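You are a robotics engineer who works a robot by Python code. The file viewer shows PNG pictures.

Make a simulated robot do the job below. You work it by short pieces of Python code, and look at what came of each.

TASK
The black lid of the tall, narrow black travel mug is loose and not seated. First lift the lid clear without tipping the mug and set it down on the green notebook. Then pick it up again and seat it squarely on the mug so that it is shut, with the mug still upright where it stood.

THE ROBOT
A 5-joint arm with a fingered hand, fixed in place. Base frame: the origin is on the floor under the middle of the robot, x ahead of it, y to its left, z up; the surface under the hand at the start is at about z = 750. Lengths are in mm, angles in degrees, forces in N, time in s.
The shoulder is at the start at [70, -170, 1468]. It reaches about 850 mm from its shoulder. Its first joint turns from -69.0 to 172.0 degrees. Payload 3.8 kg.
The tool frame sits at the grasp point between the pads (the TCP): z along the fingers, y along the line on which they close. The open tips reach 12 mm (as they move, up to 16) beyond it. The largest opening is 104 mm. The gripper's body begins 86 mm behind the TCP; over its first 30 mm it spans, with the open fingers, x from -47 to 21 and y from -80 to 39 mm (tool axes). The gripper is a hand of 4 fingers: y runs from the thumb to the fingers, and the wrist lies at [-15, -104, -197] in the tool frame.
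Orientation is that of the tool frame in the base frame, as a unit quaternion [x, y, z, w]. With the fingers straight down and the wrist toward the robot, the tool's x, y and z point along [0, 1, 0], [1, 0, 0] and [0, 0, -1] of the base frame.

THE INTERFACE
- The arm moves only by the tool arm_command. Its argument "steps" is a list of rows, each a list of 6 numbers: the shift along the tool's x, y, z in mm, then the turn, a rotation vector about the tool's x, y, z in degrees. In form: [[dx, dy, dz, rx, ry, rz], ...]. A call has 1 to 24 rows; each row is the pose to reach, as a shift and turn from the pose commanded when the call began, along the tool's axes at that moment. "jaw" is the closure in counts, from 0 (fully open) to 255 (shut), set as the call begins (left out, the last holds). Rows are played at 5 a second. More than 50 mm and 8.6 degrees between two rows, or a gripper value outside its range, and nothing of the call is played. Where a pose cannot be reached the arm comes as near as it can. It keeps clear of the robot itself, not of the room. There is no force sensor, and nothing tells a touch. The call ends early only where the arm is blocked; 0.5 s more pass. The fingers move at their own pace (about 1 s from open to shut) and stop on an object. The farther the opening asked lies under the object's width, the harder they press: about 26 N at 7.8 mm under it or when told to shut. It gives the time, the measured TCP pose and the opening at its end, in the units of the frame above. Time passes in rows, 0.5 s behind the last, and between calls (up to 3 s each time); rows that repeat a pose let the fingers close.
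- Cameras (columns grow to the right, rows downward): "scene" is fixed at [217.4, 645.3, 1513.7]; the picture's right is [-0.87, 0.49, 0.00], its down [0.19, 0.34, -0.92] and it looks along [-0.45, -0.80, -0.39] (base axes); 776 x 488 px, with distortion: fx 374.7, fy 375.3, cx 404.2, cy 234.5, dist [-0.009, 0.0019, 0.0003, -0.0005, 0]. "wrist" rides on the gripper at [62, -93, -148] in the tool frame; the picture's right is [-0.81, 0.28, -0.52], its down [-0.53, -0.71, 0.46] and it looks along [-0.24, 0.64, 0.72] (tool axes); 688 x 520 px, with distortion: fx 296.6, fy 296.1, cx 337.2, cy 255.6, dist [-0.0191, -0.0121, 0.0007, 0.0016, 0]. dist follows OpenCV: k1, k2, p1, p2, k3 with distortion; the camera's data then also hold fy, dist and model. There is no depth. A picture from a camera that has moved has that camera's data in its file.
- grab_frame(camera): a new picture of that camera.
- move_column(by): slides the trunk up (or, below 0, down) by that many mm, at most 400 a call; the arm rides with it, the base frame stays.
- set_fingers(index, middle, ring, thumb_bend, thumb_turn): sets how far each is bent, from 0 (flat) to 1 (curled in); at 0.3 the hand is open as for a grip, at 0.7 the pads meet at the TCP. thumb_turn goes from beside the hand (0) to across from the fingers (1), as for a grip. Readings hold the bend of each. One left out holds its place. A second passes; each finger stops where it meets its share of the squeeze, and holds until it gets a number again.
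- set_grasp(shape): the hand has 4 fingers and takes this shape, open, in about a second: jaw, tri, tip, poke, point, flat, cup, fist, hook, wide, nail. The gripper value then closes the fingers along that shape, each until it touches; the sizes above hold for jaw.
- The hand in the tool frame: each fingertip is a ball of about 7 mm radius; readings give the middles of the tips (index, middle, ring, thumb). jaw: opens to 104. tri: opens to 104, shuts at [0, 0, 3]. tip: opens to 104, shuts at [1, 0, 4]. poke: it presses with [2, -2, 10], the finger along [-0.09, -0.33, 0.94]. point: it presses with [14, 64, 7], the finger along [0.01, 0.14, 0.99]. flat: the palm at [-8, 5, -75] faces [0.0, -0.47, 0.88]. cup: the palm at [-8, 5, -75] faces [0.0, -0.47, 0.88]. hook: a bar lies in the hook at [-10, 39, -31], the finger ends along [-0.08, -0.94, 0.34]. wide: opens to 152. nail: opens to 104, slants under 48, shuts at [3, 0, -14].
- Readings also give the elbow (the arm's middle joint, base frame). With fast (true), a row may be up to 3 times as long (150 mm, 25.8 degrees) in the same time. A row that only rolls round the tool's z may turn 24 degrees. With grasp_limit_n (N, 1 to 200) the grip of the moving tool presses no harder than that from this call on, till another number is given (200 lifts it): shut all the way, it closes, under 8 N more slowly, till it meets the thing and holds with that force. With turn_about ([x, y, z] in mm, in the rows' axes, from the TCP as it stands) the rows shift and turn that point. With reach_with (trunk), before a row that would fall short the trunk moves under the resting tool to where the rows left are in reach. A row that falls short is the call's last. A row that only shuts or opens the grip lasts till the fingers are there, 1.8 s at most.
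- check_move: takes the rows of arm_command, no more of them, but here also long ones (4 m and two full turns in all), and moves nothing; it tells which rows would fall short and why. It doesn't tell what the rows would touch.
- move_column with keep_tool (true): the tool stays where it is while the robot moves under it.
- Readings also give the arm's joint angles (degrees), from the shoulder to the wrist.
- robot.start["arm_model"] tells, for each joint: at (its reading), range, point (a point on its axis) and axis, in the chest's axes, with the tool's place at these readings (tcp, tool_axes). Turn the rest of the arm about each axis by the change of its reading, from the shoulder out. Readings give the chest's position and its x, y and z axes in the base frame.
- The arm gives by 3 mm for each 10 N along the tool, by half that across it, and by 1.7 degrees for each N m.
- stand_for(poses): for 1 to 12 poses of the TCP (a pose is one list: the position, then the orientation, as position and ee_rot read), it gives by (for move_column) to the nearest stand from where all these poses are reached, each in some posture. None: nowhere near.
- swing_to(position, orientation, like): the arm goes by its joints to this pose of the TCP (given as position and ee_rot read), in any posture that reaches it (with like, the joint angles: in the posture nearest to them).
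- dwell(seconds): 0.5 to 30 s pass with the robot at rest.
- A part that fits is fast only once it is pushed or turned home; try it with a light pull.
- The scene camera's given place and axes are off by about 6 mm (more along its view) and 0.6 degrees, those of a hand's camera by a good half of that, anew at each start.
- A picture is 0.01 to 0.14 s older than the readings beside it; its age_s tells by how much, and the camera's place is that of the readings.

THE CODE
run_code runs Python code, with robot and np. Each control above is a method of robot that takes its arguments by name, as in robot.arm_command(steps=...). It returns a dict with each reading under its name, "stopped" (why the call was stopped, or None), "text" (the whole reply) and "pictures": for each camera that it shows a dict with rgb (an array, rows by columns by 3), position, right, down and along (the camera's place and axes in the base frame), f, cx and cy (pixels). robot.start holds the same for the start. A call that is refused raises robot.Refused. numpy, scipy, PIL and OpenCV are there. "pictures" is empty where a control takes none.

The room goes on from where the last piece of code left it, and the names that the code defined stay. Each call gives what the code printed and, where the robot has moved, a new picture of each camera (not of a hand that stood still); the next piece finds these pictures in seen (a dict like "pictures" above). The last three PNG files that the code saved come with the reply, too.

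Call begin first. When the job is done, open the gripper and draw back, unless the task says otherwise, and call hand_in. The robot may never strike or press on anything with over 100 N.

Request:
begin()

```text
The code runs in /workdir/runs/start0.
t: 0.0
position: [346.7, -485.5, 1008.2]
ee_rot: [0.707, 0.707, 0.0, 0.0]
opening: 103.6
shape: jaw
bend: [0.3, 0.3, 0.3, 0.3, 0.97]
fingertips: [[5.9, 57.7, 2.9], [-10.6, 59.5, 4.0], [-27.6, 58.7, -0.4], [0.0, -58.9, 2.1]]
joint angles: [-53.0, 86.6, 0.0, 97.4, 0.0, -7.4, 86.6]
elbow: [70.4, -508.9, 1432.0]
trunk travel left (down, up): [-921.0, 19.0]
chest position: [0.0, -0.2, 1469.2]
chest axes: [[1.0, 0.0, 0.0], [0.0, 1.0, 0.0003], [0.0, -0.0003, 1.0]]
at 0 s; pictures: scene, wrist
```

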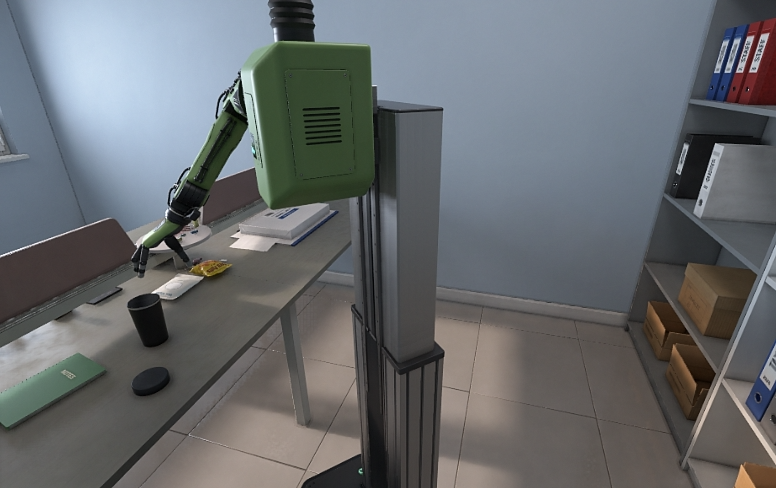

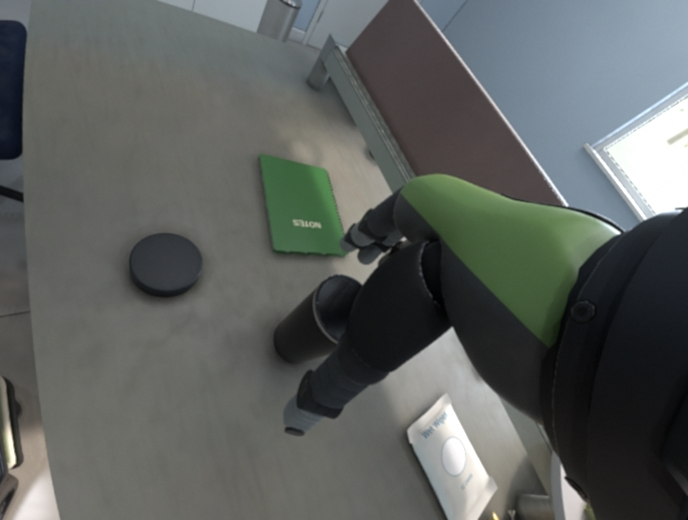

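```python
import numpy as np, cv2
from PIL import Image
print({k:v for k,v in robot.start.items() if k not in('pictures',)})
for c,p in robot.start['pictures'].items():
    print(c,{k:v for k,v in p.items() if k!='rgb'})
p=robot.start['pictures']
def crop(img,x0,y0,x1,y1,s,name,gamma=1.0):
    a=img[y0:y1,x0:x1]
    a=(255*(a/255.)**gamma).astype(np.uint8)
    a=cv2.resize(a,None,fx=s,fy=s,interpolation=cv2.INTER_CUBIC)
    Image.fromarray(a).save(name)
crop(p['scene']['rgb'],0,200,280,440,4,'s.png',0.7)
crop(p['wrist']['rgb'],100,130,420,450,3,'w.png',0.7)
```

```text
{'stopped': None, 'text': 't: 0.0\nposition: [346.7, -485.5, 1008.2]\nee_rot: [0.707, 0.707, 0.0, 0.0]\nopening: 103.6\nshape: jaw\nbend: [0.3, 0.3, 0.3, 0.3, 0.97]\nfingertips: [[5.9, 57.7, 2.9], [-10.6, 59.5, 4.0], [-27.6, 58.7, -0.4], [0.0, -58.9, 2.1]]\njoint angles: [-53.0, 86.6, 0.0, 97.4, 0.0, -7.4, 86.6]\nelbow: [70.4, -508.9, 1432.0]\ntrunk travel left (down, up): [-921.0, 19.0]\nchest position: [0.0, -0.2, 1469.2]\nchest axes: [[1.0, 0.0, 0.0], [0.0, 1.0, 0.0003], [0.0, -0.0003, 1.0]]', 't': 0.0, 'position': [346.7, -485.5, 1008.2], 'ee_rot': [0.707, 0.707, 0.0, 0.0], 'opening': 103.6, 'shape': 'jaw', 'bend': [0.3, 0.3, 0.3, 0.3, 0.97], 'fingertips': [[5.9, 57.7, 2.9], [-10.6, 59.5, 4.0], [-27.6, 58.7, -0.4], [0.0, -58.9, 2.1]], 'joint angles': [-53.0, 86.6, 0.0, 97.4, 0.0, -7.4, 86.6], 'elbow': [70.4, -508.9, 1432.0], 'trunk travel left (down, up)': [-921.0, 19.0], 'chest position': [0.0, -0.2, 1469.2], 'chest axes': [[1.0, 0.0, 0.0], [0.0, 1.0, 0.0003], [0.0, -0.0003, 1.0]], 'arm_model': {'at': [-53.0, 86.6, 0.0, 97.37, 0.0, -7.38, 86.6], 'range': [[-66.0, 170.0], [-23.0, 147.0], [0.0, 0.0], [2.0, 144.0], [0.0, 0.0], [-115.0, 115.0], [-172.0, 172.0]], 'point': [[70.0, -100.0, 0.1], [70.0, -169.1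, 0.1], [65.1, -270.8, -3.5], [71.7, -508.1, -35.6], [127.3, -525.8, -111.1], [243.5, -501.2, -262.9], [276.6, -501.2, -306.8]], 'axis': [[0.0, -1.0, 0.0003], [-0.6018, 0.0002, 0.7986], [0.0, 0.0, 0.0], [0.7972, -0.0592, 0.6008], [0.0, 0.0, 0.0], [0.7972, -0.0592, 0.6008], [0.6018, -0.0004, -0.7986]], 'slides': [False, False, False, False, False, False, False], 'tcp': [348.0, -486.3, -460.1], 'tool_axes': [[0.0001, 1.0, -0.0004], [1.0, -0.0001, 0.0], [0.0, -0.0004, -1.0]]}}
scene {'position': array([ 217.4,  645.3, 1513.7]), 'right': array([-0.873 ,  0.4877,  0.    ]), 'down': array([ 0.1911,  0.3422, -0.92  ]), 'along': array([-0.4487, -0.8032, -0.3919]), 'f': 374.7, 'cx': 404.2, 'cy': 234.5, 'fy': 375.3, 'dist': array([-0.009 ,  0.0019,  0.0003, -0.0005,  0.    ]), 'model': 'radial', 'age_s': 0.048}
wrist {'position': array([ 254.6, -424.3, 1155.3]), 'right': array([ 0.2759, -0.8099,  0.5175]), 'down': array([-0.7129, -0.5337, -0.455 ]), 'along': array([ 0.6447, -0.2434, -0.7247]), 'f': 296.6, 'cx': 337.2, 'cy': 255.6, 'fy': 296.1, 'dist': array([-0.0191, -0.0121,  0.0007,  0.0016,  0.    ]), 'model': 'radial', 'age_s': 0.025}
at 0 s; pictures: s.png, w.png
```

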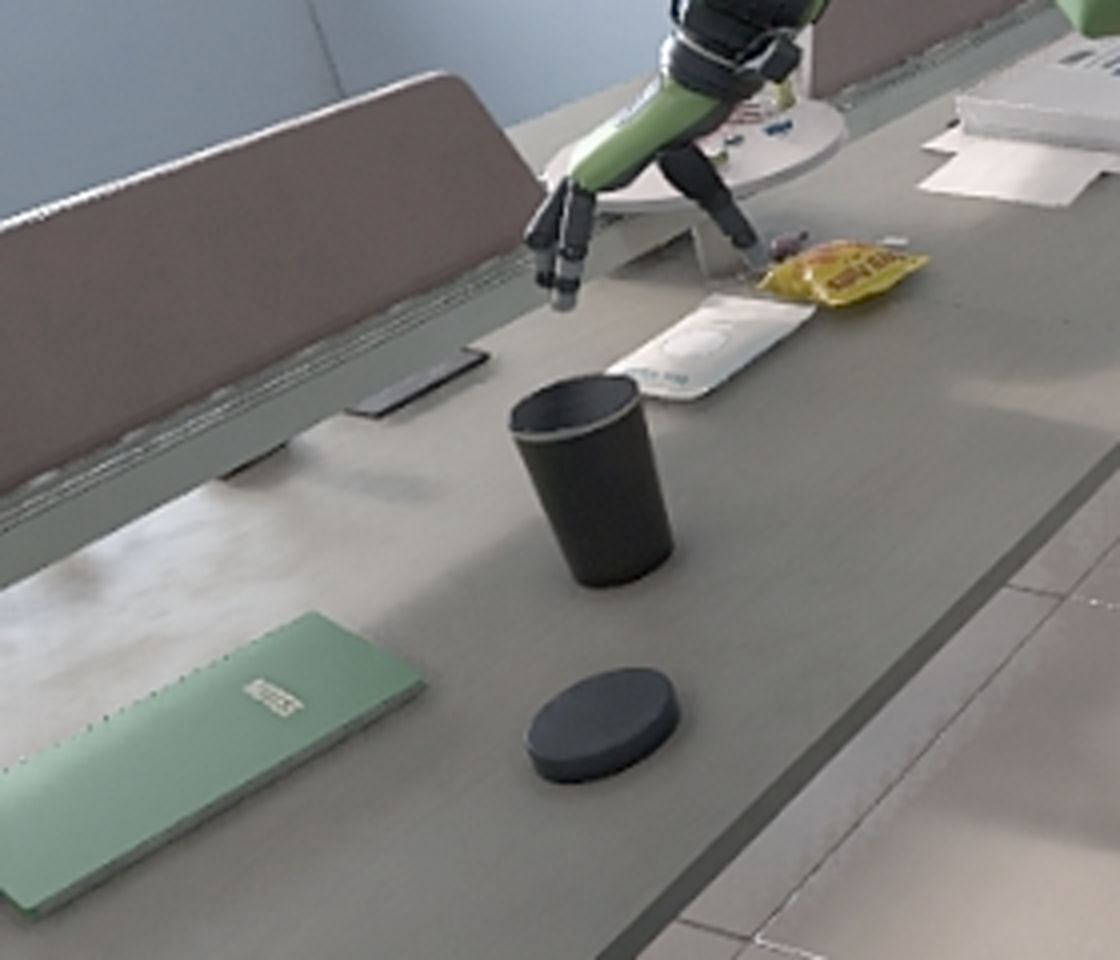

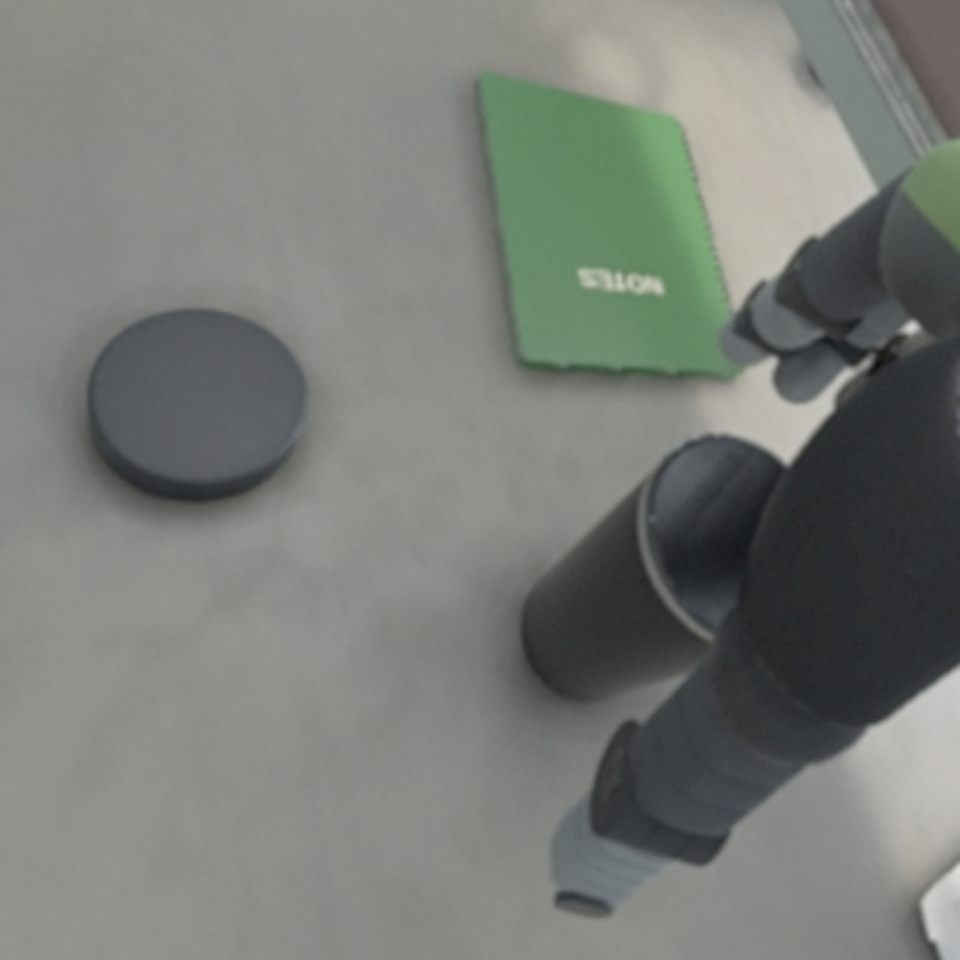

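```python
from scipy.spatial.transform import Rotation as Rot
from scipy.optimize import least_squares
AM=robot.start['arm_model']
q0=np.array(AM['at']); PT=np.array(AM['point']); AX=np.array(AM['axis'])
T0=np.array(AM['tcp']); R0=np.array(AM['tool_axes']).T
ACT=[0,1,3,5,6]
RNG=np.array(AM['range'])
def fk(q,chest=np.array([0,-0.2,1469.2]),pts=False):
    R=np.eye(3);t=np.zeros(3);P=[]
    for i in ACT:
        P.append(R@PT[i]+t+chest)
        Ri=Rot.from_rotvec(AX[i]/np.linalg.norm(AX[i])*np.radians(q[i]-q0[i])).as_matrix()
        t=R@(PT[i]-Ri@PT[i])+t; R=R@Ri
    if pts: return R@T0+t+chest,R@R0,P
    return R@T0+t+chest,R@R0
def ik_down(p,chest_z=1469.2,qi=None,zdir=np.array([0,0,-1.])):
    qi=q0.copy() if qi is None else np.array(qi,float)
    ch=np.array([0,-0.2,chest_z])
    def f(x):
        q=qi.copy();q[ACT]=x
        pp,R=fk(q,ch)
        return np.r_[pp-p,300*(R[:,2]-zdir)]
    s=least_squares(f,np.clip(qi[ACT],RNG[ACT,0]+.01,RNG[ACT,1]-.01),bounds=(RNG[ACT,0],RNG[ACT,1]))
    q=qi.copy();q[ACT]=s.x
    pp,R=fk(q,ch)
    return q,np.degrees(np.arctan2(R[1,1],R[0,1])),np.linalg.norm(s.fun)
def Kof(c): return np.array([[c['f'],0,c['cx']],[0,c['fy'],c['cy']],[0,0,1.]])
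def Rc(c):
    M=np.array([c['right'],c['down'],c['along']]).T
    u,s,v=np.linalg.svd(M);return u@v
def ray(c,uv):
    n=cv2.undistortPoints(np.array(uv,float).reshape(-1,1,2),Kof(c),np.array(c['dist'])).reshape(-1,2)
    d=np.c_[n,np.ones(len(n))]@Rc(c).T
    return d/np.linalg.norm(d,axis=1)[:,None]
def onz(c,uv,z):
    d=ray(c,uv);t=(z-c['position'][2])/d[:,2]
    return c['position']+d*t[:,None]
def proj(c,P):
    X=(np.array(P,float).reshape(-1,3)-c['position'])@Rc(c)
    return cv2.projectPoints(X,np.zeros(3),np.zeros(3),Kof(c),np.array(c['dist']))[0].reshape(-1,2)
def tri(cs,uvs):
    A=np.zeros((3,3));b=np.zeros(3)
    for c,uv in zip(cs,uvs):
        d=ray(c,uv)[0];M=np.eye(3)-np.outer(d,d);A+=M;b+=M@c['position']
    X=np.linalg.solve(A,b)
    return X,[np.round(proj(c,X)[0]-uv,1) for c,uv in zip(cs,uvs)]
np.set_printoptions(precision=1,suppress=True,linewidth=150)
S,W=p['scene'],p['wrist']
sc=lambda x,y:(x/4-.375,200+y/4-.375)
wr=lambda x,y:(100+x/3-1/3,130+y/3-1/3)
print('lid',tri([S,W],[sc(602,715),wr(198,396)]))
print('nb',tri([S,W],[sc(427,680),wr(521,360)]))
print('nb',tri([S,W],[sc(313,610),wr(738,375)]))
print('nb',tri([S,W],[sc(27,910),wr(480,72)]))
print('mugtop',tri([S,W],[sc(575,405),wr(725,540)]))
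for cz in (1469,1400,1300,1200):
  for P in ([346.7,-485.5,1008.2],[433,-345,765],[435,-555,880],[600,-350,780]):
    print(cz,P,ik_down(np.array(P),cz))
```

```text
lid (array([ 429.9, -344.2,  776.5]), [array([1.6, 0. ]), array([ 2.1, -2.3])])
nb (array([ 540.5, -452.2,  767.1]), [array([1.5, 0.4]), array([ 1.6, -1.7])])
nb (array([ 620.5, -571.8,  769. ]), [array([2.4, 1. ]), array([ 2.6, -2.5])])
nb (array([ 715.1, -339. ,  765.8]), [array([2.2, 0.8]), array([ 1.8, -1.7])])
mugtop (array([ 425.3, -537.8,  903.2]), [array([2.3, 0.8]), array([ 3.8, -4.5])])
1469 [346.7, -485.5, 1008.2] (array([-53.1,  86.5,   0. ,  97. ,   0. ,  -6.2,  85.4]), np.float64(1.353107218508526), np.float64(2.399999905478018e-05))
1469 [433, -345, 765] (array([  3.5,  15.9,   0. ,  50.6,   0. , -20.3,  27. ]), np.float64(-23.1204862459577), np.float64(2.3999999054781464e-05))
1469 [435, -555, 880] (array([  9.3,  34. ,   0. ,  54.8,   0. , -49.3,  66.5]), np.float64(-67.65790811163204), np.float64(2.3999999054780515e-05))
1469 [600, -350, 780] (array([ 35.4,  13.4,   0. ,  11. ,   0. , -10.3,  18. ]), np.float64(-22.13290650902041), np.float64(43.42994503215795))
1400 [346.7, -485.5, 1008.2] (array([-65.5, 111.8,   0. ,  72.3,   0. ,  57.4,  39.7]), np.float64(80.16558494376423), np.float64(2.3999998988166863e-05))
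1400 [433, -345, 765] (array([ -4.6,  19.1,   0. ,  75.4,   0. , -38.2,  32.8]), np.float64(-25.67190414430982), np.float64(2.3999999054783297e-05))
1400 [435, -555, 880] (array([  9.6,  37. ,   0. ,  68.8,   0. , -73.6,  80.5]), np.float64(-85.32646687391217), np.float64(2.3999998921572025e-05))
1400 [600, -350, 780] (array([ 33.4,  14.4,   0. ,  25.6,   0. , -24.5,  20.2]), np.float64(-24.3976931601514), np.float64(2.3999999054780905e-05))
1300 [346.7, -485.5, 1008.2] (array([-65.7, 119.3,   0. ,  56.9,   0. ,  83.2,  34.2]), np.float64(95.09305130119952), np.float64(46.94331584725481))
1300 [433, -345, 765] (array([ -8.6,  24.2,   0. ,  99.4,   0. , -60.9,  42.4]), np.float64(-32.28487087097318), np.float64(2.399999912139367e-05))
1300 [435, -555, 880] (array([-66. , 114.2,   0. ,  88.5,   0. , -18.9, 142. ]), np.float64(-31.77314265850122), np.float64(0.6126745446519027))
1300 [600, -350, 780] (array([-66. , 146.6,   0. ,  98.8,   0. , -21. , 156.9]), np.float64(-11.745898805514775), np.float64(153.6243272389888))
1200 [346.7, -485.5, 1008.2] (array([-61.3, 122.8,   0. ,  42.7,   0. , 104.2,  37.3]), np.float64(98.44942941969032), np.float64(75.78668234139843))
1200 [433, -345, 765] (array([-52.3, 106.9,   0. , 113.8,   0. , -12. ,  91.7]), np.float64(19.180595397010023), np.float64(56.21674117362708))
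1200 [435, -555, 880] (array([-51.5, 108.1,   0. ,  65.8,   0. ,  45.9,  79.5]), np.float64(35.732827924027674), np.float64(2.3999999054780126e-05))
1200 [600, -350, 780] (array([-66. , 147. ,   0. ,  95.2,   0. , -19.3, 159.4]), np.float64(-13.828736330524466), np.float64(64.36629846452372))
at 0 s; pictures: none, as the robot has not moved
```

```python
rng=np.random.default_rng(0)
def allsol(P,cz,n=25):
    out=[]
    for k in range(n):
        qi=q0.copy();qi[ACT]=rng.uniform(RNG[ACT,0],RNG[ACT,1])
        q,y,e=ik_down(np.array(P,float),cz,qi)
        if e<0.05 and not any(np.abs(q-o[0]).max()<1 for o in out): out.append((q,y))
    return out
for nm,P in (('lid',[430,-345,765]),('lid+',[430,-345,950]),('nb',[660,-450,775]),('nb+',[660,-450,950]),('mug',[430,-545,890]),('mug+',[430,-545,980])):
  for cz in (1480,1400,1320,1240):
    for q,y in allsol(P,cz,14):
        print(nm,cz,q[ACT],round(y,1),'elbow',fk(q,np.array([0,0,cz]),True)[2][2])
```

```text
lid 1480 [  5.   15.5  45.8 -16.9  26.2] -22.8 elbow [ 127.8 -259.7 1156.6]
lid 1400 [ -5.1  19.2  75.9 -38.2  33. ] -25.6 elbow [  70.9 -280.9 1078.1]
lid 1320 [ -8.9  23.4  95.7 -56.2  40.7] -30.6 elbow [  51.1 -303.9 1007.6]
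lid 1320 [  31.7   14.8   43.6 -111.3  158.9] -170.7 elbow [ 267.9 -255.7 1056.4]
lid 1240 [ -8.1  27.3 110.7 -75.3  49. ] -38.4 elbow [  56.9 -324.9  937.2]
lid+ 1480 [ -9.2  24.7 100.8 -62.   43.3] -32.7 elbow [  50.1 -310.9 1170.8]
lid+ 1400 [ -6.8  28.3 114.6 -81.7  51.4] -41.4 elbow [  64.  -330.  1099.7]
lid+ 1320 [   0.8   30.3  124.2 -102.8   57.1] -51.4 elbow [ 103.6 -340.6 1027.4]
lid+ 1320 [-56.8 124.1 122.8 -39.  131.2] -8.6 elbow [ 245.5 -450.3 1399.6]
nb 1240 [ 43.8  22.8  36.7 -49.1  27.7] -39.0 elbow [ 308.  -300.7 1034.6]
nb+ 1400 [ 42.8  23.2  41.4 -53.2  28.7] -39.9 elbow [ 303.9 -302.9 1191.3]
nb+ 1320 [ 42.9  25.1  57.1 -70.   31.1] -43.4 elbow [ 300.9 -313.1 1114.9]
nb+ 1240 [ 47.4  26.5  65.  -82.5  30.2] -45.1 elbow [ 313.6 -320.9 1056.2]
mug 1480 [  6.8  33.8  58.4 -50.1  66.8] -66.4 elbow [ 132.9 -358.3 1203.6]
mug 1400 [  8.3  37.1  73.1 -78.4  83.2] -87.8 elbow [ 138.4 -374.2 1136.5]
mug 1320 [  17.9   38.8   76.  -104.1   97.6] -113.3 elbow [ 179.4 -381.9 1077.3]
mug 1240 [-51.7 105.4  72.2  34.9  83. ] 28.1 elbow [ 159.2 -496.5 1272.9]
mug+ 1480 [  9.2  37.4  74.  -81.9  85.2] -91.0 elbow [ 142.3 -375.4 1218.5]
mug+ 1400 [  19.3   39.    75.9 -106.9   99.1] -116.3 elbow [ 185.  -382.8 1160.8]
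mug+ 1400 [-64.8 113.   90.9 -20.3 139.3] -30.4 elbow [ 202.5 -481.8 1429.9]
mug+ 1320 [-51.8 106.5  70.   40.   80.1] 33.0 elbow [ 164.2 -494.7 1356.6]
mug+ 1240 [-53.8 115.5  54.8  71.9  62.5] 63.7 elbow [ 205.2 -475.7 1302.6]
at 0 s; pictures: none, as the robot has not moved
```

```python
print('table edge',onz(S,[(100,488),(225,367),(350,245)],752))
qd=q0.copy();qd[ACT]=[-9,25,100,-62,43]
q1,y1,e=ik_down(np.array([400,-340,1010.]),1469.2,qd);print(q1,y1,e)
for s in np.linspace(0,1,11):
    q=q0+(q1-q0)*s
    pp,R,P=fk(q,pts=True)
    print(round(s,1),pp,R[:,2]*10,'elbow',P[2],'wrist',P[3], 'thumb',pp+R@[0,-60,10],'fing',pp+R@[-28,60,10])
def quat_down(yaw):
    c,s=np.cos(np.radians(yaw)),np.sin(np.radians(yaw))
    y=np.array([c,s,0]);z=np.array([0,0,-1.]);x=np.cross(y,z)
    return Rot.from_matrix(np.c_[x,y,z])
print(quat_down(0).as_quat()*100)
print(robot.stand_for(poses=[[400,-340,1010,*quat_down(y1).as_quat()]]))
```

```text
table edge [[ 512.5  -80.3  752. ]
 [ 256.9 -327.1  752. ]
 [-360.9 -930.7  752. ]]
[-13.1  29.8   0.  118.2   0.  -79.1  53.6] -39.898285104112425 2.3999998990496315e-05
0.0 [ 348.  -486.5 1009.1] [  0.  -0. -10.] elbow [  71.7 -508.3 1433.6] wrist [ 243.5 -501.4 1206.3] thumb [ 288.  -486.5  999.1] fing [ 408.  -514.5  999.1]
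0.1 [ 353.8 -490.6 1007.8] [  0.6  -0.5 -10. ] elbow [  48.9 -504.6 1411.9] wrist [ 237.6 -487.6 1198.9] thumb [ 294.7 -485.8  994.3] fing [ 411.5 -524.1 1002.5]
0.2 [ 358.6 -491.  1006.1] [ 0.9 -0.9 -9.9] elbow [  29.7 -497.7 1387.3] wrist [ 235.2 -471.  1191.6] thumb [ 300.8 -481.6  989.8] fing [ 413.3 -529.6 1004.5]
0.3 [ 362.9 -487.4 1004.1] [ 1.1 -1.2 -9.9] elbow [  14.5 -487.5 1360.5] wrist [ 236.3 -452.  1185.1] thumb [ 306.6 -473.3  985.7] fing [ 413.9 -530.7 1005.1]
0.4 [ 366.9 -479.5 1001.8] [ 1.2 -1.4 -9.8] elbow [   3.6 -474.2 1332.2] wrist [ 240.6 -430.9 1180. ] thumb [ 312.4 -460.9  982.3] fing [ 414.  -527.  1004.3]
0.5 [ 371.  -467.1  999.7] [ 1.2 -1.5 -9.8] elbow [  -2.8 -458.  1303.2] wrist [ 247.9 -408.3 1176.9] thumb [ 318.3 -444.2  979.8] fing [ 414.2 -518.2 1002.5]
0.6 [ 375.6 -450.1  998.2] [ 1.  -1.5 -9.8] elbow [  -4.5 -438.8 1274.4] wrist [ 257.6 -384.4 1176.5] thumb [ 324.7 -423.2  978.7] fing [ 414.8 -504.4 1000.3]
0.7 [ 380.8 -428.7  997.8] [ 0.8 -1.3 -9.9] elbow [  -1.6 -417.1 1246.4] wrist [ 269.4 -359.7 1179.1] thumb [ 331.6 -398.   979.6] fing [ 416.4 -485.4  998.1]
0.8 [ 386.7 -402.9  999.2] [ 0.6 -1.  -9.9] elbow [   5.7 -392.9 1220.2] wrist [ 282.5 -334.6 1184.9] thumb [ 338.9 -369.   983. ] fing [ 419.2 -461.5  996.9]
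0.9 [ 393.2 -373.2 1003.1] [  0.3  -0.6 -10. ] elbow [  17.1 -366.5 1196.3] wrist [ 296.3 -309.4 1194.3] thumb [ 346.5 -336.6  989.7] fing [ 423.1 -432.8  997.2]
1.0 [ 400. -340. 1010.] [ -0.   0. -10.] elbow [  32.1 -338.2 1175.6] wrist [ 310.2 -284.5 1207.2] thumb [ 354.  -301.5 1000. ] fing [ 428.1 -400.  1000. ]
[70.7 70.7  0.   0. ]
{'stopped': None, 'text': 'by: 0.0', 'by': 0.0, 'pictures': {}}
at 0 s; pictures: scene, wrist
```

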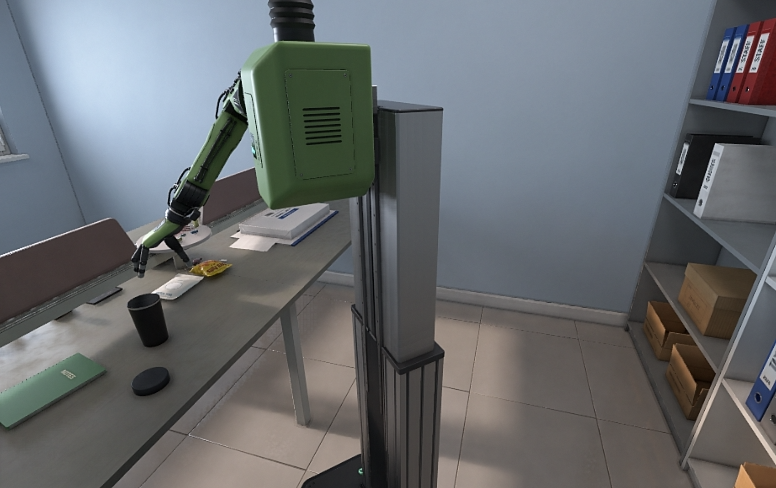

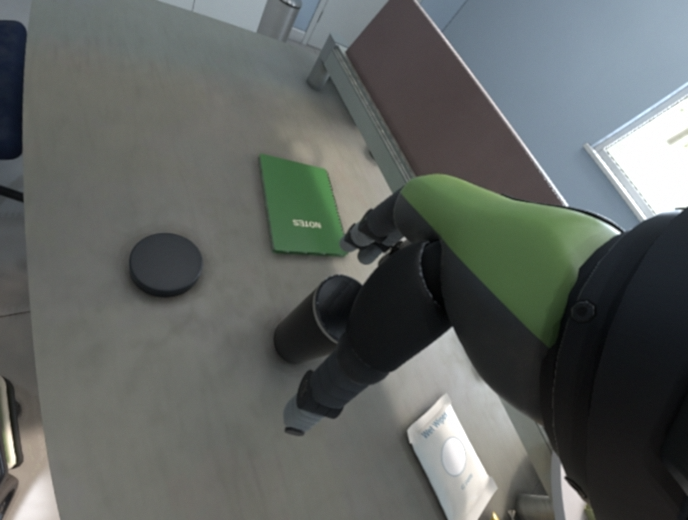

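```python
VIEWS=[]
ST={'r':robot.start}
VIEWS.append(dict(w=W,s=S,pos=np.array(robot.start['position']),rot=robot.start['ee_rot'],name='start'))
def show(r):
    ST['r']=r
    R=Rot.from_quat(r['ee_rot']).as_matrix()
    print('t',r['t'],'stop',r['stopped'],'pos',r['position'],'zaxis',np.round(R[:,2],3).tolist(),'yaw %.1f'%np.degrees(np.arctan2(R[1,1],R[0,1])),'open',r['opening'],'q',r['joint angles'],'chest',r['chest position'])
def snap(name,scene=True):
    g=robot.grab_frame(camera='wrist')
    v=dict(w=g['pictures']['wrist'],pos=np.array(ST['r']['position']),rot=ST['r']['ee_rot'],name=name,r=ST['r'])
    if scene: v['s']=robot.grab_frame(camera='scene')['pictures']['scene']
    VIEWS.append(v);return v
r=robot.swing_to(position=[400,-340,1010],orientation=quat_down(y1).as_quat().tolist(),like=q1.tolist())
show(r);print(r['text'])
v=snap('a');print(robot.grab_frame(camera='wrist')['text'])
```

```text
t 2.5 stop None pos [400.8, -340.9, 1010.0] zaxis [0.003, -0.001, -1.0] yaw -39.9 open 103.9 q [-13.2, 30.0, 0.0, 118.6, 0.0, -79.3, 53.8] chest [0.2, 0.2, 1469.2]
t: 2.5
position: [400.8, -340.9, 1010.0]
ee_rot: [0.906, 0.423, 0.001, 0.001]
opening: 103.9
shape: jaw
bend: [0.3, 0.3, 0.3, 0.3, 0.97]
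fingertips: [[5.9, 57.7, 2.9], [-10.6, 59.5, 4.0], [-27.6, 58.7, -0.4], [0.0, -58.9, 2.1]]
joint angles: [-13.2, 30.0, 0.0, 118.6, 0.0, -79.3, 53.8]
elbow: [32.9, -337.3, 1171.5]
trunk travel left (down, up): [-921.0, 19.0]
chest position: [0.2, 0.2, 1469.2]
chest axes: [[1.0, 0.0, -0.0002], [0.0, 1.0, 0.0], [0.0002, 0.0, 1.0]]
taken
at 3 s; pictures: scene, wrist
```

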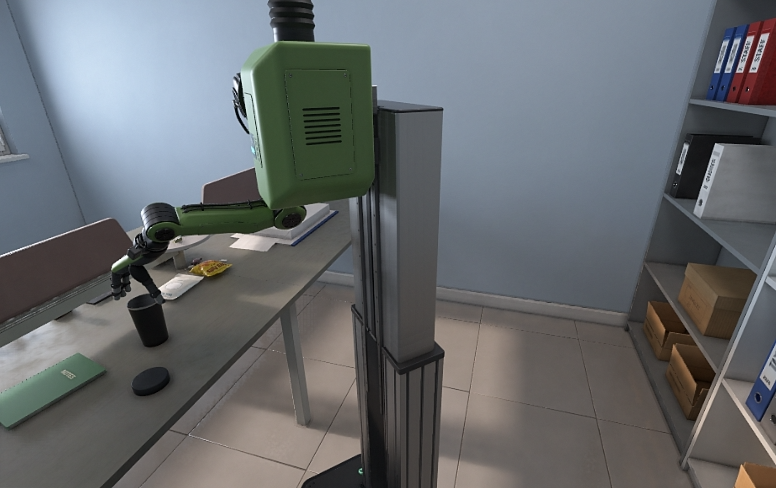

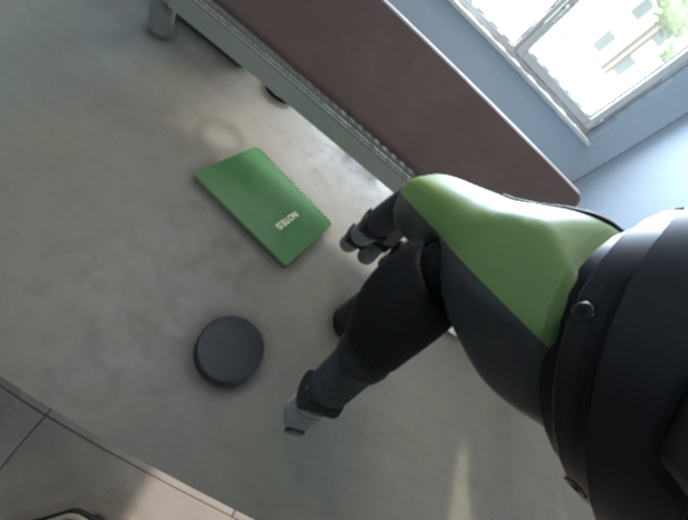

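```python
CMD={'p':np.array([400,-340,1010.]),'R':quat_down(y1)}
def curq(): return np.array(ST['r']['joint angles'])
def curcz(): return ST['r']['chest position'][2]
def plan(pt,step=25,yaw=None,dyaw=5,cz=None):
    pt=np.array(pt,float);cz=curcz() if cz is None else cz
    q=curq();p0=CMD['p'];R0_=CMD['R']
    yaw0=np.degrees(np.arctan2(*R0_.as_matrix()[[1,0],1]))
    qe,ye,e=ik_down(pt,cz,q)
    if yaw is not None: ye=yaw
    n=int(max(1,np.ceil(np.linalg.norm(pt-p0)/step),np.ceil(abs(ye-yaw0)/dyaw)))
    _,yk0,_=ik_down(p0,cz,q)
    poses=[]
    for i in range(1,n+1):
        s=i/n;pp=p0+(pt-p0)*s
        if yaw is None:
            q,y,e=ik_down(pp,cz,q)
            assert e<0.5,('ik',pp,e)
            y+=(yaw0-yk0)*(1-s)
        else: y=yaw0+(yaw-yaw0)*s
        poses.append((pp,quat_down(y)))
    return poses
def rows_of(poses):
    return [[*map(float,CMD['R'].inv().apply(pp-CMD['p'])),*map(float,np.degrees((CMD['R'].inv()*R).as_rotvec()))] for pp,R in poses]
def play(poses,**kw):
    while poses:
        ch,poses=poses[:24],poses[24:]
        r=robot.arm_command(steps=rows_of(ch),**kw)
        CMD['p'],CMD['R']=ch[-1]
        show(r)
        if r['stopped']: print(r['text']);return r
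    print('   err',np.array(r['position'])-CMD['p'])
    return r
def go(pt,step=25,yaw=None,**kw): return play(plan(pt,step,yaw),**kw)
def col(by):
    r=robot.move_column(by=float(by));CMD['p']=CMD['p']+[0,0,by];show(r);print('   err',np.array(r['position'])-CMD['p']);return r
ps=plan([330,-480,1000]);print(len(ps));print(robot.check_move(steps=rows_of(ps))['text'])
r=play(ps);print(r['text']);v=snap('b')
```

```text
Traceback (most recent call last):
  File "code6", line 37, in <module>
    ps=plan([330,-480,1000]);print(len(ps));print(robot.check_move(steps=rows_of(ps))['text'])
  File "code6", line 18, in plan
    assert e<0.5,('ik',pp,e)
           ^^^^^
AssertionError: ('ik', array([ 345. , -450. , 1002.1]), np.float64(0.738861235017002))
at 3 s; pictures: none, as the robot has not moved
```

```python
for z in (1000,950,900):
  print('z',z,'chest 1485')
  for x in (330,380,430,480,550):
    s=''
    for y in (-350,-400,-450,-500,-550,-600):
        qd[ACT]=[5,30,80,-60,55]
        q,yw,e=ik_down(np.array([x,y,z]),1485,qd)
        s+=('%6.0f(j6 %4.0f)'%(yw,q[5]) if e<.1 else '      x %4.1f   '%e)
    print(x,s)
```

```text
z 1000 chest 1485
330    -36(j6  -67)   -55(j6  -76)      x  0.4         x 18.6         x 32.2         x  4.3   
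380    -39(j6  -72)   -54(j6  -78)   -75(j6  -87)      x  0.4         x  9.4     -154(j6  -97)
430    -38(j6  -73)   -51(j6  -76)   -66(j6  -81)   -82(j6  -85)   -97(j6  -87)  -105(j6  -83)
480    -37(j6  -72)   -47(j6  -73)   -59(j6  -75)   -70(j6  -76)   -79(j6  -74)   -85(j6  -69)
550    -33(j6  -67)   -42(j6  -67)   -50(j6  -66)   -58(j6  -64)   -63(j6  -60)   -66(j6  -49)
z 950 chest 1485
330    -29(j6  -54)   -41(j6  -57)   -60(j6  -66)      x  3.3         x 16.8     -164(j6  -83)
380    -33(j6  -59)   -44(j6  -62)   -59(j6  -67)   -79(j6  -76)  -106(j6  -85)  -120(j6  -83)
430    -33(j6  -61)   -44(j6  -63)   -55(j6  -65)   -69(j6  -68)   -81(j6  -70)   -90(j6  -66)
480    -33(j6  -60)   -42(j6  -61)   -52(j6  -62)   -61(j6  -62)   -70(j6  -60)   -75(j6  -54)
550    -30(j6  -57)   -38(j6  -56)   -46(j6  -54)   -53(j6  -51)   -57(j6  -44)      x 10.9   
z 900 chest 1485
330    -25(j6  -44)   -34(j6  -44)   -45(j6  -47)   -63(j6  -55)  -108(j6  -78)  -138(j6  -77)
380    -28(j6  -48)   -37(j6  -49)   -48(j6  -51)   -62(j6  -55)   -77(j6  -59)   -90(j6  -59)
430    -29(j6  -50)   -38(j6  -50)   -48(j6  -51)   -58(j6  -52)   -68(j6  -52)   -76(j6  -47)
480    -29(j6  -49)   -37(j6  -49)   -46(j6  -49)   -54(j6  -47)   -61(j6  -43)   -64(j6  -28)
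550    -28(j6  -45)   -35(j6  -43)   -42(j6  -41)   -47(j6  -34)      x 12.3         x 37.1
at 3 s; pictures: none, as the robot has not moved
```

```python
col(14)
ps=plan([380,-450,980]);print(len(ps));print(robot.check_move(steps=rows_of(ps))['text'])
r=play(ps);v=snap('b')
```

```text
t 3.4 stop None pos [401.2, -341.5, 1022.7] zaxis [0.005, -0.002, -1.0] yaw -39.9 open 103.9 q [-13.2, 30.1, 0.0, 118.7, 0.0, -79.4, 53.8] chest [0.2, -0.2, 1480.4]
   err [ 1.2 -1.5 -1.3]
6
every row is in reach
fingertips at the last pose, as now bent (base frame): [[406.0, -502.0, 977.0], [390.0, -509.0, 976.0], [374.0, -515.0, 980.0], [359.0, -395.0, 978.0]]
t 5.8 stop None pos [380.3, -448.3, 979.9] zaxis [0.003, 0.007, -1.0] yaw -69.6 open 103.9 q [-11.2, 37.0, 0.0, 102.3, 0.0, -81.0, 80.4] chest [0.2, -0.1, 1480.3]
   err [ 0.3  1.7 -0.1]
at 6 s; pictures: scene, wrist
```

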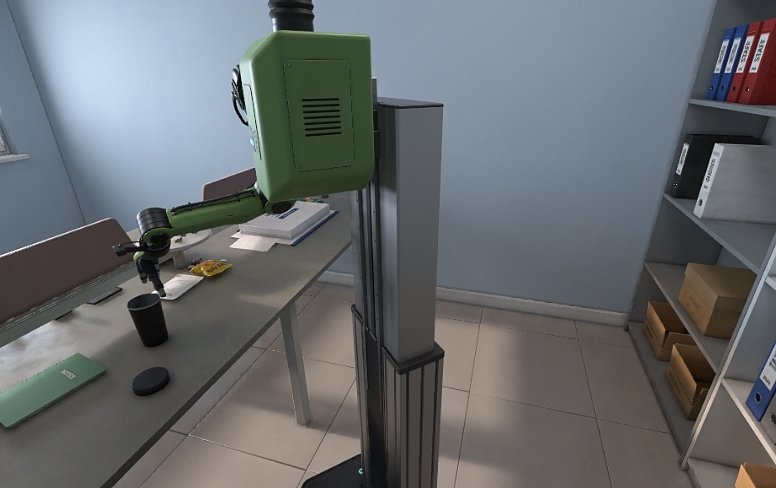

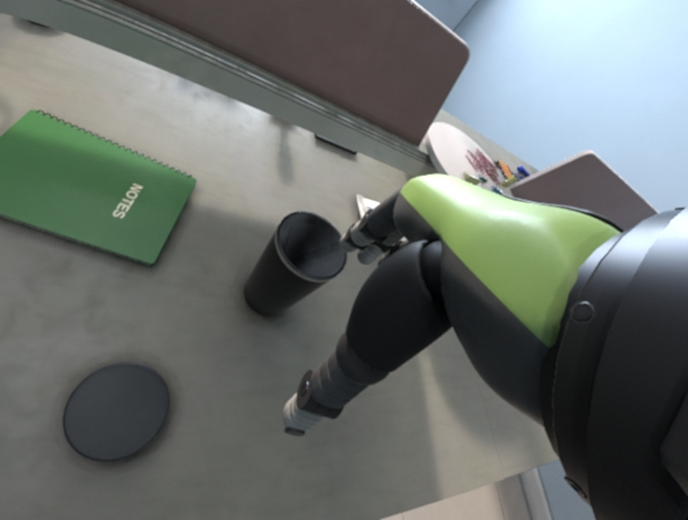

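```python
r=go([385,-495,945]);v=snap('c')
crop(v['w']['rgb'],170,150,420,400,4,'c.png',0.6)
r=go([440,-440,950]);v=snap('d')
Image.fromarray(v['w']['rgb']).save('d.png')
r=go([360,-370,900]);v=snap('e')
```

```text
t 6.9 stop None pos [384.8, -494.4, 945.7] zaxis [0.002, 0.0, -1.0] yaw -75.3 open 103.9 q [-6.7, 36.9, 0.0, 88.2, 0.0, -74.0, 82.3] chest [0.3, -0.3, 1480.3]
   err [-0.2  0.6  0.7]
t 8.3 stop None pos [440.4, -438.9, 951.0] zaxis [-0.004, -0.001, -1.0] yaw -53.1 open 103.9 q [-3.0, 31.7, 0.0, 89.7, 0.0, -66.1, 60.7] chest [0.5, 0.2, 1480.3]
   err [0.4 1.1 1. ]
t 9.8 stop None pos [360.5, -369.8, 901.2] zaxis [0.0, 0.0, -1.0] yaw -30.9 open 103.9 q [-20.6, 28.7, 0.0, 97.8, 0.0, -48.0, 48.3] chest [-0.2, -0.0, 1480.3]
   err [0.5 0.2 1.2]
at 10 s; pictures: scene, wrist, c.png, d.png
```

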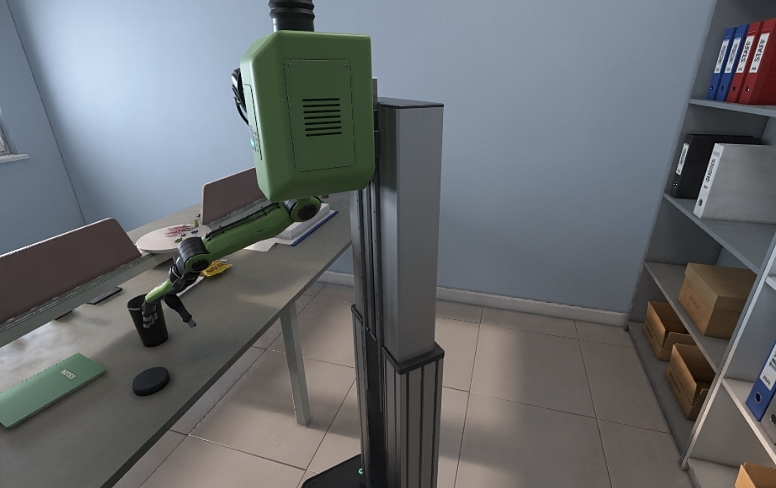

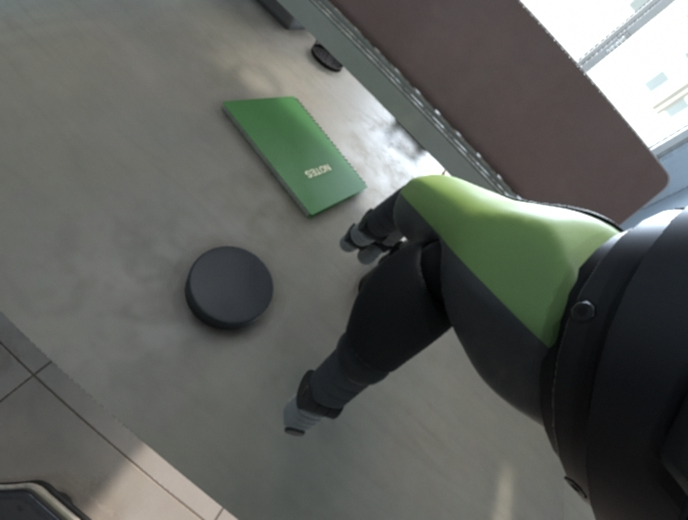

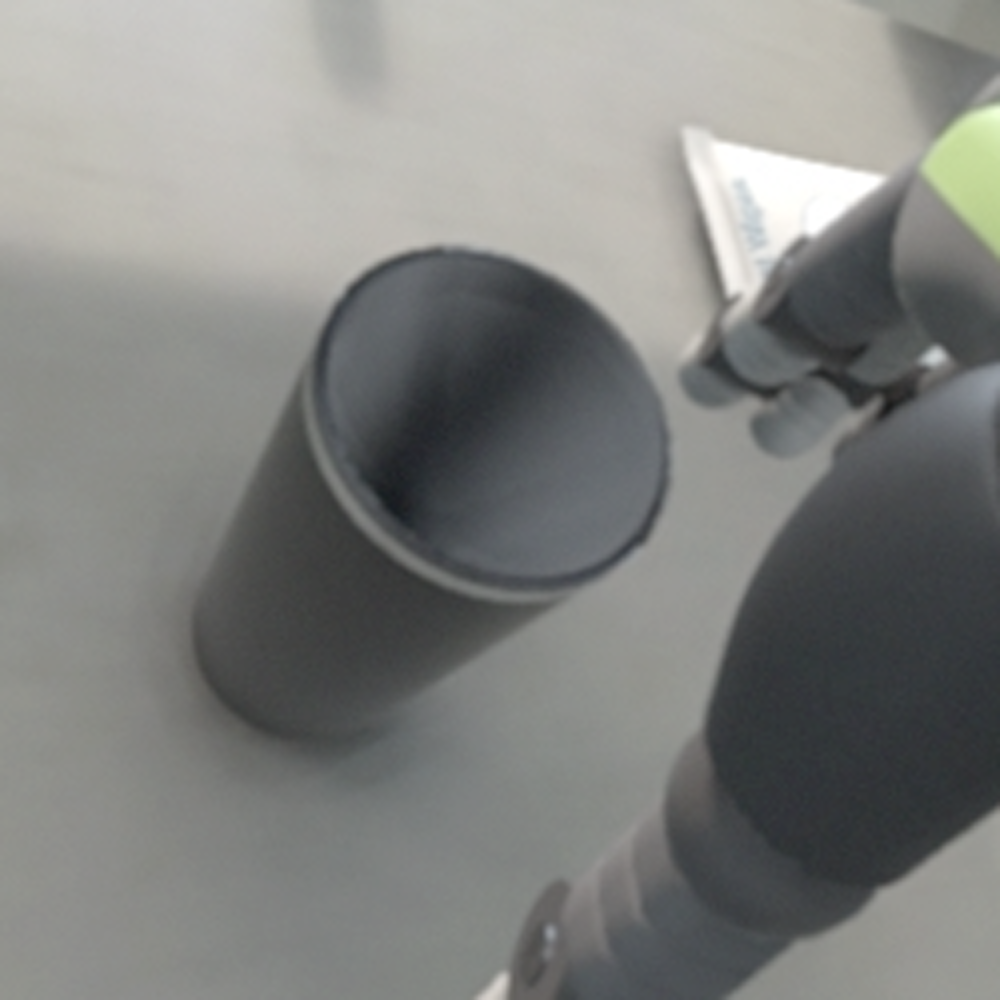

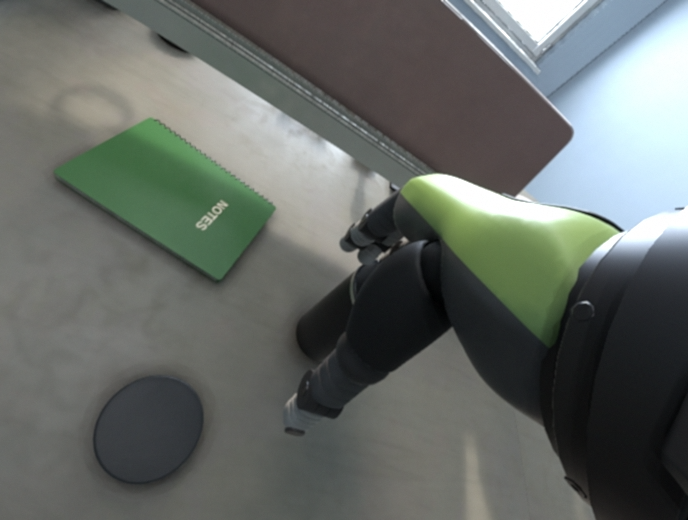

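```python
def notes_c(c,guess):
    u,v_=proj(c,guess)[0];img=c['rgb'].astype(float)
    x0,y0=int(u)-30,int(v_)-30
    if x0<0 or y0<0: return None
    a=img[y0:y0+60,x0:x0+60]
    g=((a[...,1]-a[...,0])>18).astype(np.uint8)
    cs,_=cv2.findContours(g,cv2.RETR_EXTERNAL,cv2.CHAIN_APPROX_NONE)
    m=np.zeros_like(g);cv2.fillPoly(m,[cv2.convexHull(max(cs,key=cv2.contourArea))],1)
    m=cv2.erode(m,np.ones((7,7),np.uint8))
    rr=a[...,0];base=np.median(rr[m>0]);wg=np.clip(rr-base-25,0,None)*m
    yy,xx=np.mgrid[:60,:60]
    return np.array([x0+(wg*xx).sum()/wg.sum(),y0+(wg*yy).sum()/wg.sum()])
g0=tri([VIEWS[0]['w'],VIEWS[2]['w']],[(307,224),(127,201)]);print(g0)
NC=[notes_c(v['w'],g0[0]) for v in VIEWS];print(NC)
ok=[i for i,n in enumerate(NC) if n is not None]
print(tri([VIEWS[i]['w'] for i in ok],[NC[i] for i in ok]))
print('lid',tri([VIEWS[i]['w'] for i in (0,1,2,4,5)],[(166,262),(230,349),(117,411),(149,428),(229,284)]))
print('mug',tri([VIEWS[i]['w'] for i in (2,3)],[(311,245),(170+493/4,150+418/4)]))
ims=[]
for i in (0,1,2,3,4,5):
    c=VIEWS[i]['w'];u,v_=proj(c,[430,-345,772])[0].astype(int)
    pad=np.pad(c['rgb'],((200,200),(200,200),(0,0)))
    a=pad[v_+200-65:v_+200+65,u+200-65:u+200+65]
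    ims.append(cv2.resize((255*(a/255.)**.6).astype(np.uint8),None,fx=3.5,fy=3.5,interpolation=cv2.INTER_CUBIC))
Image.fromarray(np.vstack([np.hstack(ims[:3]),np.hstack(ims[3:])])).save('l.png')
```

```text
(array([ 636.4, -481.2,  753. ]), [array([-0.3,  0.1]), array([ 0.2, -0.4])])
[array([306.5, 223.5]), array([287.3, 218.1]), array([127. , 201.2]), array([ 60.9, 212.7]), array([211.1, 215.4]), array([319.2, 169.9])]
(array([ 627.5, -477.7,  766.7]), [array([ 0.4, -1.4]), array([-0.6,  1. ]), array([ 1.9, -0.9]), array([-0.6, -0.9]), array([1.2, 0.6]), array([-1.4,  0.3])])
lid (array([ 432.9, -341.7,  764.6]), [array([ 0.5, -1.2]), array([-1.6, -0.9]), array([ 2.4, -1.2]), array([0.9, 1.4]), array([-0.2,  1.3])])
mug (array([ 431.1, -540.9,  895.8]), [array([0.7, 0.1]), array([-0.9, -0.1])])
at 10 s; pictures: l.png
```

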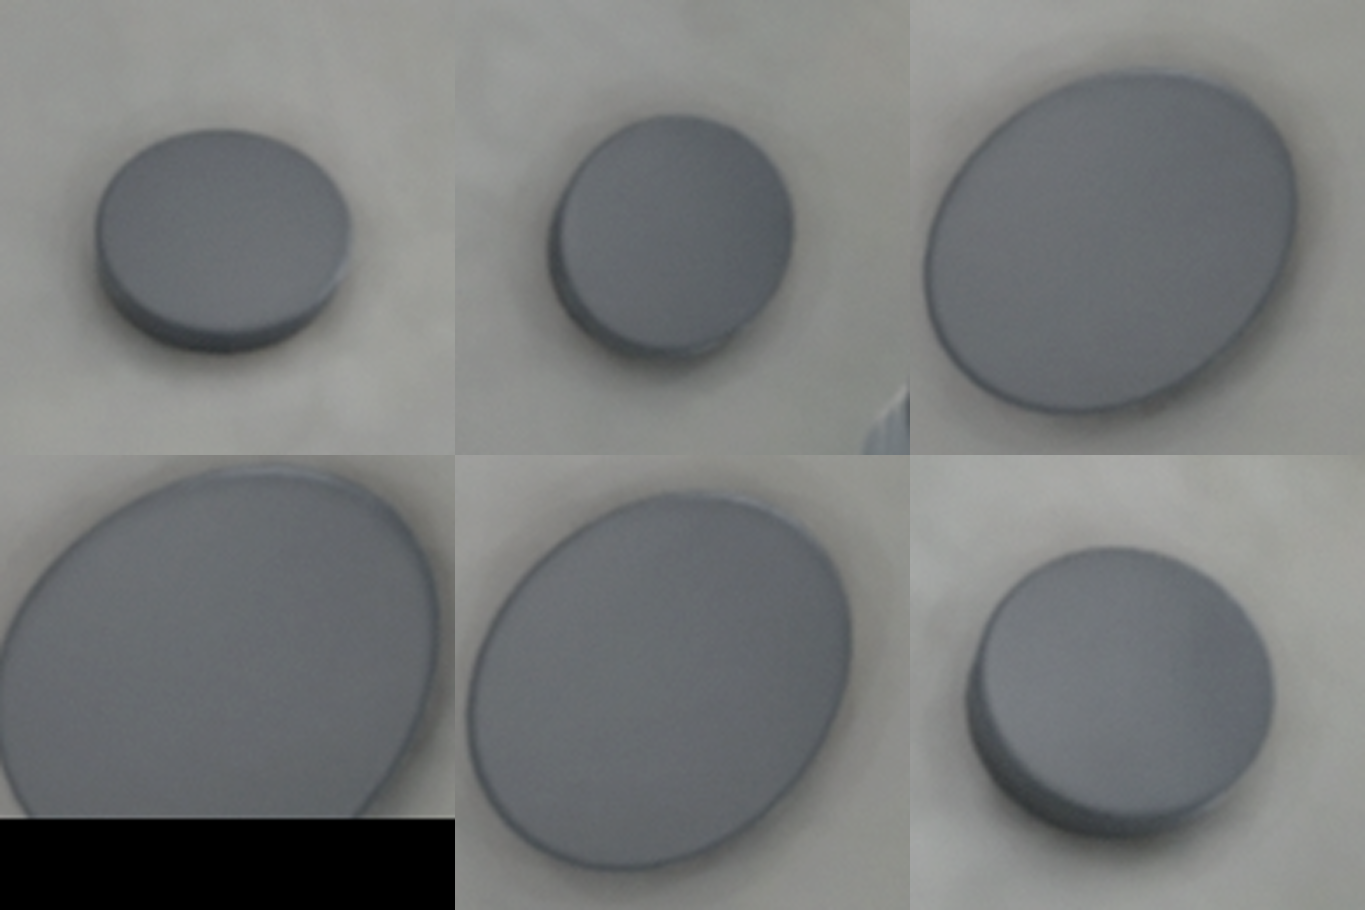

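```python
from scipy.ndimage import map_coordinates, gaussian_filter, gaussian_filter1d
from scipy.spatial import ConvexHull
TH=np.linspace(0,2*np.pi,120,endpoint=False)
def circ(x,y,z,r): return np.c_[x+r*np.cos(TH),y+r*np.sin(TH),np.full(len(TH),z)]
def hull(c,P):
    uv=proj(c,P);h=ConvexHull(uv);return uv[h.vertices],h.equations
def sdist(c,P,pts):
    _,eq=hull(c,P);return (pts@eq[:,:2].T+eq[:,2]).max(1)
def corr(c,d):
    R=Rc(c);R2=R@Rot.from_rotvec(np.radians(d[3:6])).as_matrix()
    o=dict(c);o['position']=c['position']+R@d[:3];o['right'],o['down'],o['along']=R2.T;return o
HM=np.zeros((520,688),np.uint8)
cv2.fillPoly(HM,[np.array([(335,245),(360,212),(405,172),(450,168),(688,195),(688,520),(580,520),(535,420),(450,335),(385,385),(340,420),(300,442),(278,435),(278,400),(300,365),(335,335),(352,285),(352,265)])],1)
def edges(c,P,mask=None,rng_=5,sp=3,minc=3):
    poly,_=hull(c,P);poly=np.vstack([poly,poly[:1]])
    L=np.r_[0,np.cumsum(np.linalg.norm(np.diff(poly,axis=0),axis=1))]
    ss=np.arange(0,L[-1],sp);f=lambda s:np.c_[np.interp(s%L[-1],L,poly[:,0]),np.interp(s%L[-1],L,poly[:,1])]
    pts=f(ss);t=f(ss+1)-f(ss-1);t/=np.linalg.norm(t,axis=1)[:,None];n=np.c_[t[:,1],-t[:,0]]
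    if ((pts-pts.mean(0))*n).sum()<0:n=-n
    g=gaussian_filter(c['rgb'].astype(float).mean(2),0.6);H,Wd=g.shape
    o=np.arange(-rng_,rng_+.01,.2);out=[]
    for pp,nn in zip(pts,n):
        q=pp+o[:,None]*nn
        if q.min()<2 or q[:,0].max()>Wd-3 or q[:,1].max()>H-3: continue
        if mask is not None and mask[q[:,1].astype(int),q[:,0].astype(int)].any(): continue
        pr=map_coordinates(g,[q[:,1],q[:,0]],order=3,prefilter=False)
        d=gaussian_filter1d(pr,2,order=1)*5;k=np.argmax(d)
        if d[k]>minc and 1<k<len(o)-2: out.append(q[k])
    return np.array(out).reshape(-1,2)
def lidP(l): return np.vstack([circ(l[0],l[1],l[2],l[4]),circ(l[0],l[1],l[3],l[4])])
def mugP(m,zt): return np.vstack([circ(m[0],m[1],m[2],m[3]),circ(m[0],m[1],zt,m[4])])
X=np.r_[np.zeros(12),432,-342,768,750,43, 431,-541,893,41,31, 627,-478,762]
def unpack(X): return X[:6],X[6:12],X[12:17],X[17:22],X[22:25]
def collect(X,rng_):
    dw,ds,l,m,nc=unpack(X);E=[]
    for i,v in enumerate(VIEWS[:NV]):
        c=corr(v['w'],dw)
        E.append((i,'w','lid',edges(c,lidP(l),HM,rng_)));E.append((i,'w','mug',edges(c,mugP(m,l[3]),HM,rng_)))
    c=corr(S,ds);E.append((0,'s','lid',edges(c,lidP(l),None,rng_,2)));E.append((0,'s','mug',edges(c,mugP(m,l[3]),None,rng_,2)))
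    return [e for e in E if len(e[3])>5]
def resid(Y,E,verbose=False):
    X=Y[:25];dv=Y[25:].reshape(-1,6)
    dw,ds,l,m,nc=unpack(X);out=[dw/[3,3,3,.35,.35,.35],ds/[5,5,9,.6,.6,.6],(dv/[.4,.4,.4,.08,.08,.08]).ravel()]
    for i,k,o,pts in E:
        c=corr(VIEWS[i][k],dw+dv[i] if k=='w' else ds)
        d=sdist(c,lidP(l) if o=='lid' else mugP(m,l[3]),pts)
        if verbose: print(i,k,o,len(d),'mean %.2f sd %.2f'%(d.mean(),d.std()))
        out.append(d/1.0)
    for i in range(NV):
        if NC[i] is not None:
            d=proj(corr(VIEWS[i]['w'],dw+dv[i]),nc)[0]-NC[i];out.append(d/.4)
            if verbose: print('notes',i,d)
    out.append((proj(corr(S,ds),nc)[0]-sc(273,697))/.5)
    return np.concatenate(out)
NV=len(VIEWS);Y=np.r_[X,np.zeros(6*NV)]
for rr in (7,4,2.5):
    E=collect(Y[:25],rr);s=least_squares(resid,Y,args=(E,),loss='soft_l1',f_scale=1.,max_nfev=25);Y=s.x
    print([np.round(a,2).tolist() for a in unpack(Y)])
resid(Y,E,True);print(np.sqrt(np.diag(np.linalg.inv(s.jac.T@s.jac)))[:25])
def overlay(c,Ps,box,s,name=None,gamma=.6,pts=None,hulls=()):
    x0,y0,x1,y1=box;a=c['rgb'][y0:y1,x0:x1]
    a=cv2.resize((255*(a/255.)**gamma).astype(np.uint8),None,fx=s,fy=s,interpolation=cv2.INTER_CUBIC)
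    for j,P in enumerate(Ps):
        for u in (proj(c,P)-[x0,y0]+.5)*s-.5: cv2.circle(a,tuple(np.round(u).astype(int).tolist()),1,[(255,0,0),(0,255,0),(255,255,0),(0,255,255)][j%4],-1)
    if name: Image.fromarray(a).save(name)
    return a
dw,ds,l,m,nc=unpack(Y)
overlay(corr(VIEWS[3]['w'],dw),[mugP(m,l[3])],(200,190,360,350),6,'c.png');
overlay(corr(S,ds),[mugP(m,l[3]),lidP(l)],(110,280,200,405),8,'s.png');
```

```text
[[1.93, 1.49, -0.18, 0.28, -0.22, 0.13], [0.07, 1.29, -0.15, -0.26, 0.17, -0.11], [432.24, -343.54, 770.42, 752.26, 42.28], [430.47, -546.16, 895.73, 40.91, 33.88], [628.83, -478.08, 765.65]]
[[1.89, 1.28, 0.02, 0.21, -0.22, 0.09], [0.25, 1.18, -1.25, -0.25, 0.19, -0.13], [432.19, -343.59, 770.16, 751.57, 42.2], [430.4, -546.27, 895.39, 40.95, 33.77], [628.79, -478.18, 764.98]]
[[2.07, 0.65, 0.39, 0.11, -0.24, 0.01], [-0.33, 1.19, -0.71, -0.23, 0.2, -0.16], [432.02, -343.72, 770.54, 751.56, 42.05], [430.31, -546.13, 895.69, 40.96, 33.57], [628.32, -477.97, 764.93]]
0 w lid 74 mean -0.06 sd 0.44
0 w mug 50 mean 0.10 sd 0.21
1 w lid 72 mean 0.03 sd 0.55
1 w mug 13 mean -0.13 sd 0.08
2 w lid 100 mean 0.33 sd 0.92
2 w mug 94 mean 0.01 sd 0.31
3 w lid 77 mean -0.10 sd 0.89
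3 w mug 118 mean -0.00 sd 0.37
4 w lid 115 mean 0.12 sd 1.02
4 w mug 37 mean -0.05 sd 0.16
5 w lid 91 mean 0.05 sd 0.69
0 s lid 54 mean -0.01 sd 0.27
0 s mug 77 mean -0.06 sd 0.18
notes 0 [-0.1 -0.3]
notes 1 [-0.6  1.8]
notes 2 [ 0.1 -0.1]
notes 3 [-0.  -0.4]
notes 4 [ 0.2 -0.2]
notes 5 [-0.9  0.3]
[1.9 1.8 2.4 0.2 0.2 0.2 4.2 4.6 6.  0.2 0.2 0.3 1.  1.  3.6 3.6 0.2 0.9 0.9 3.4 0.3 0.3 1.8 1.5 4.1]
at 10 s; pictures: c.png, s.png
```

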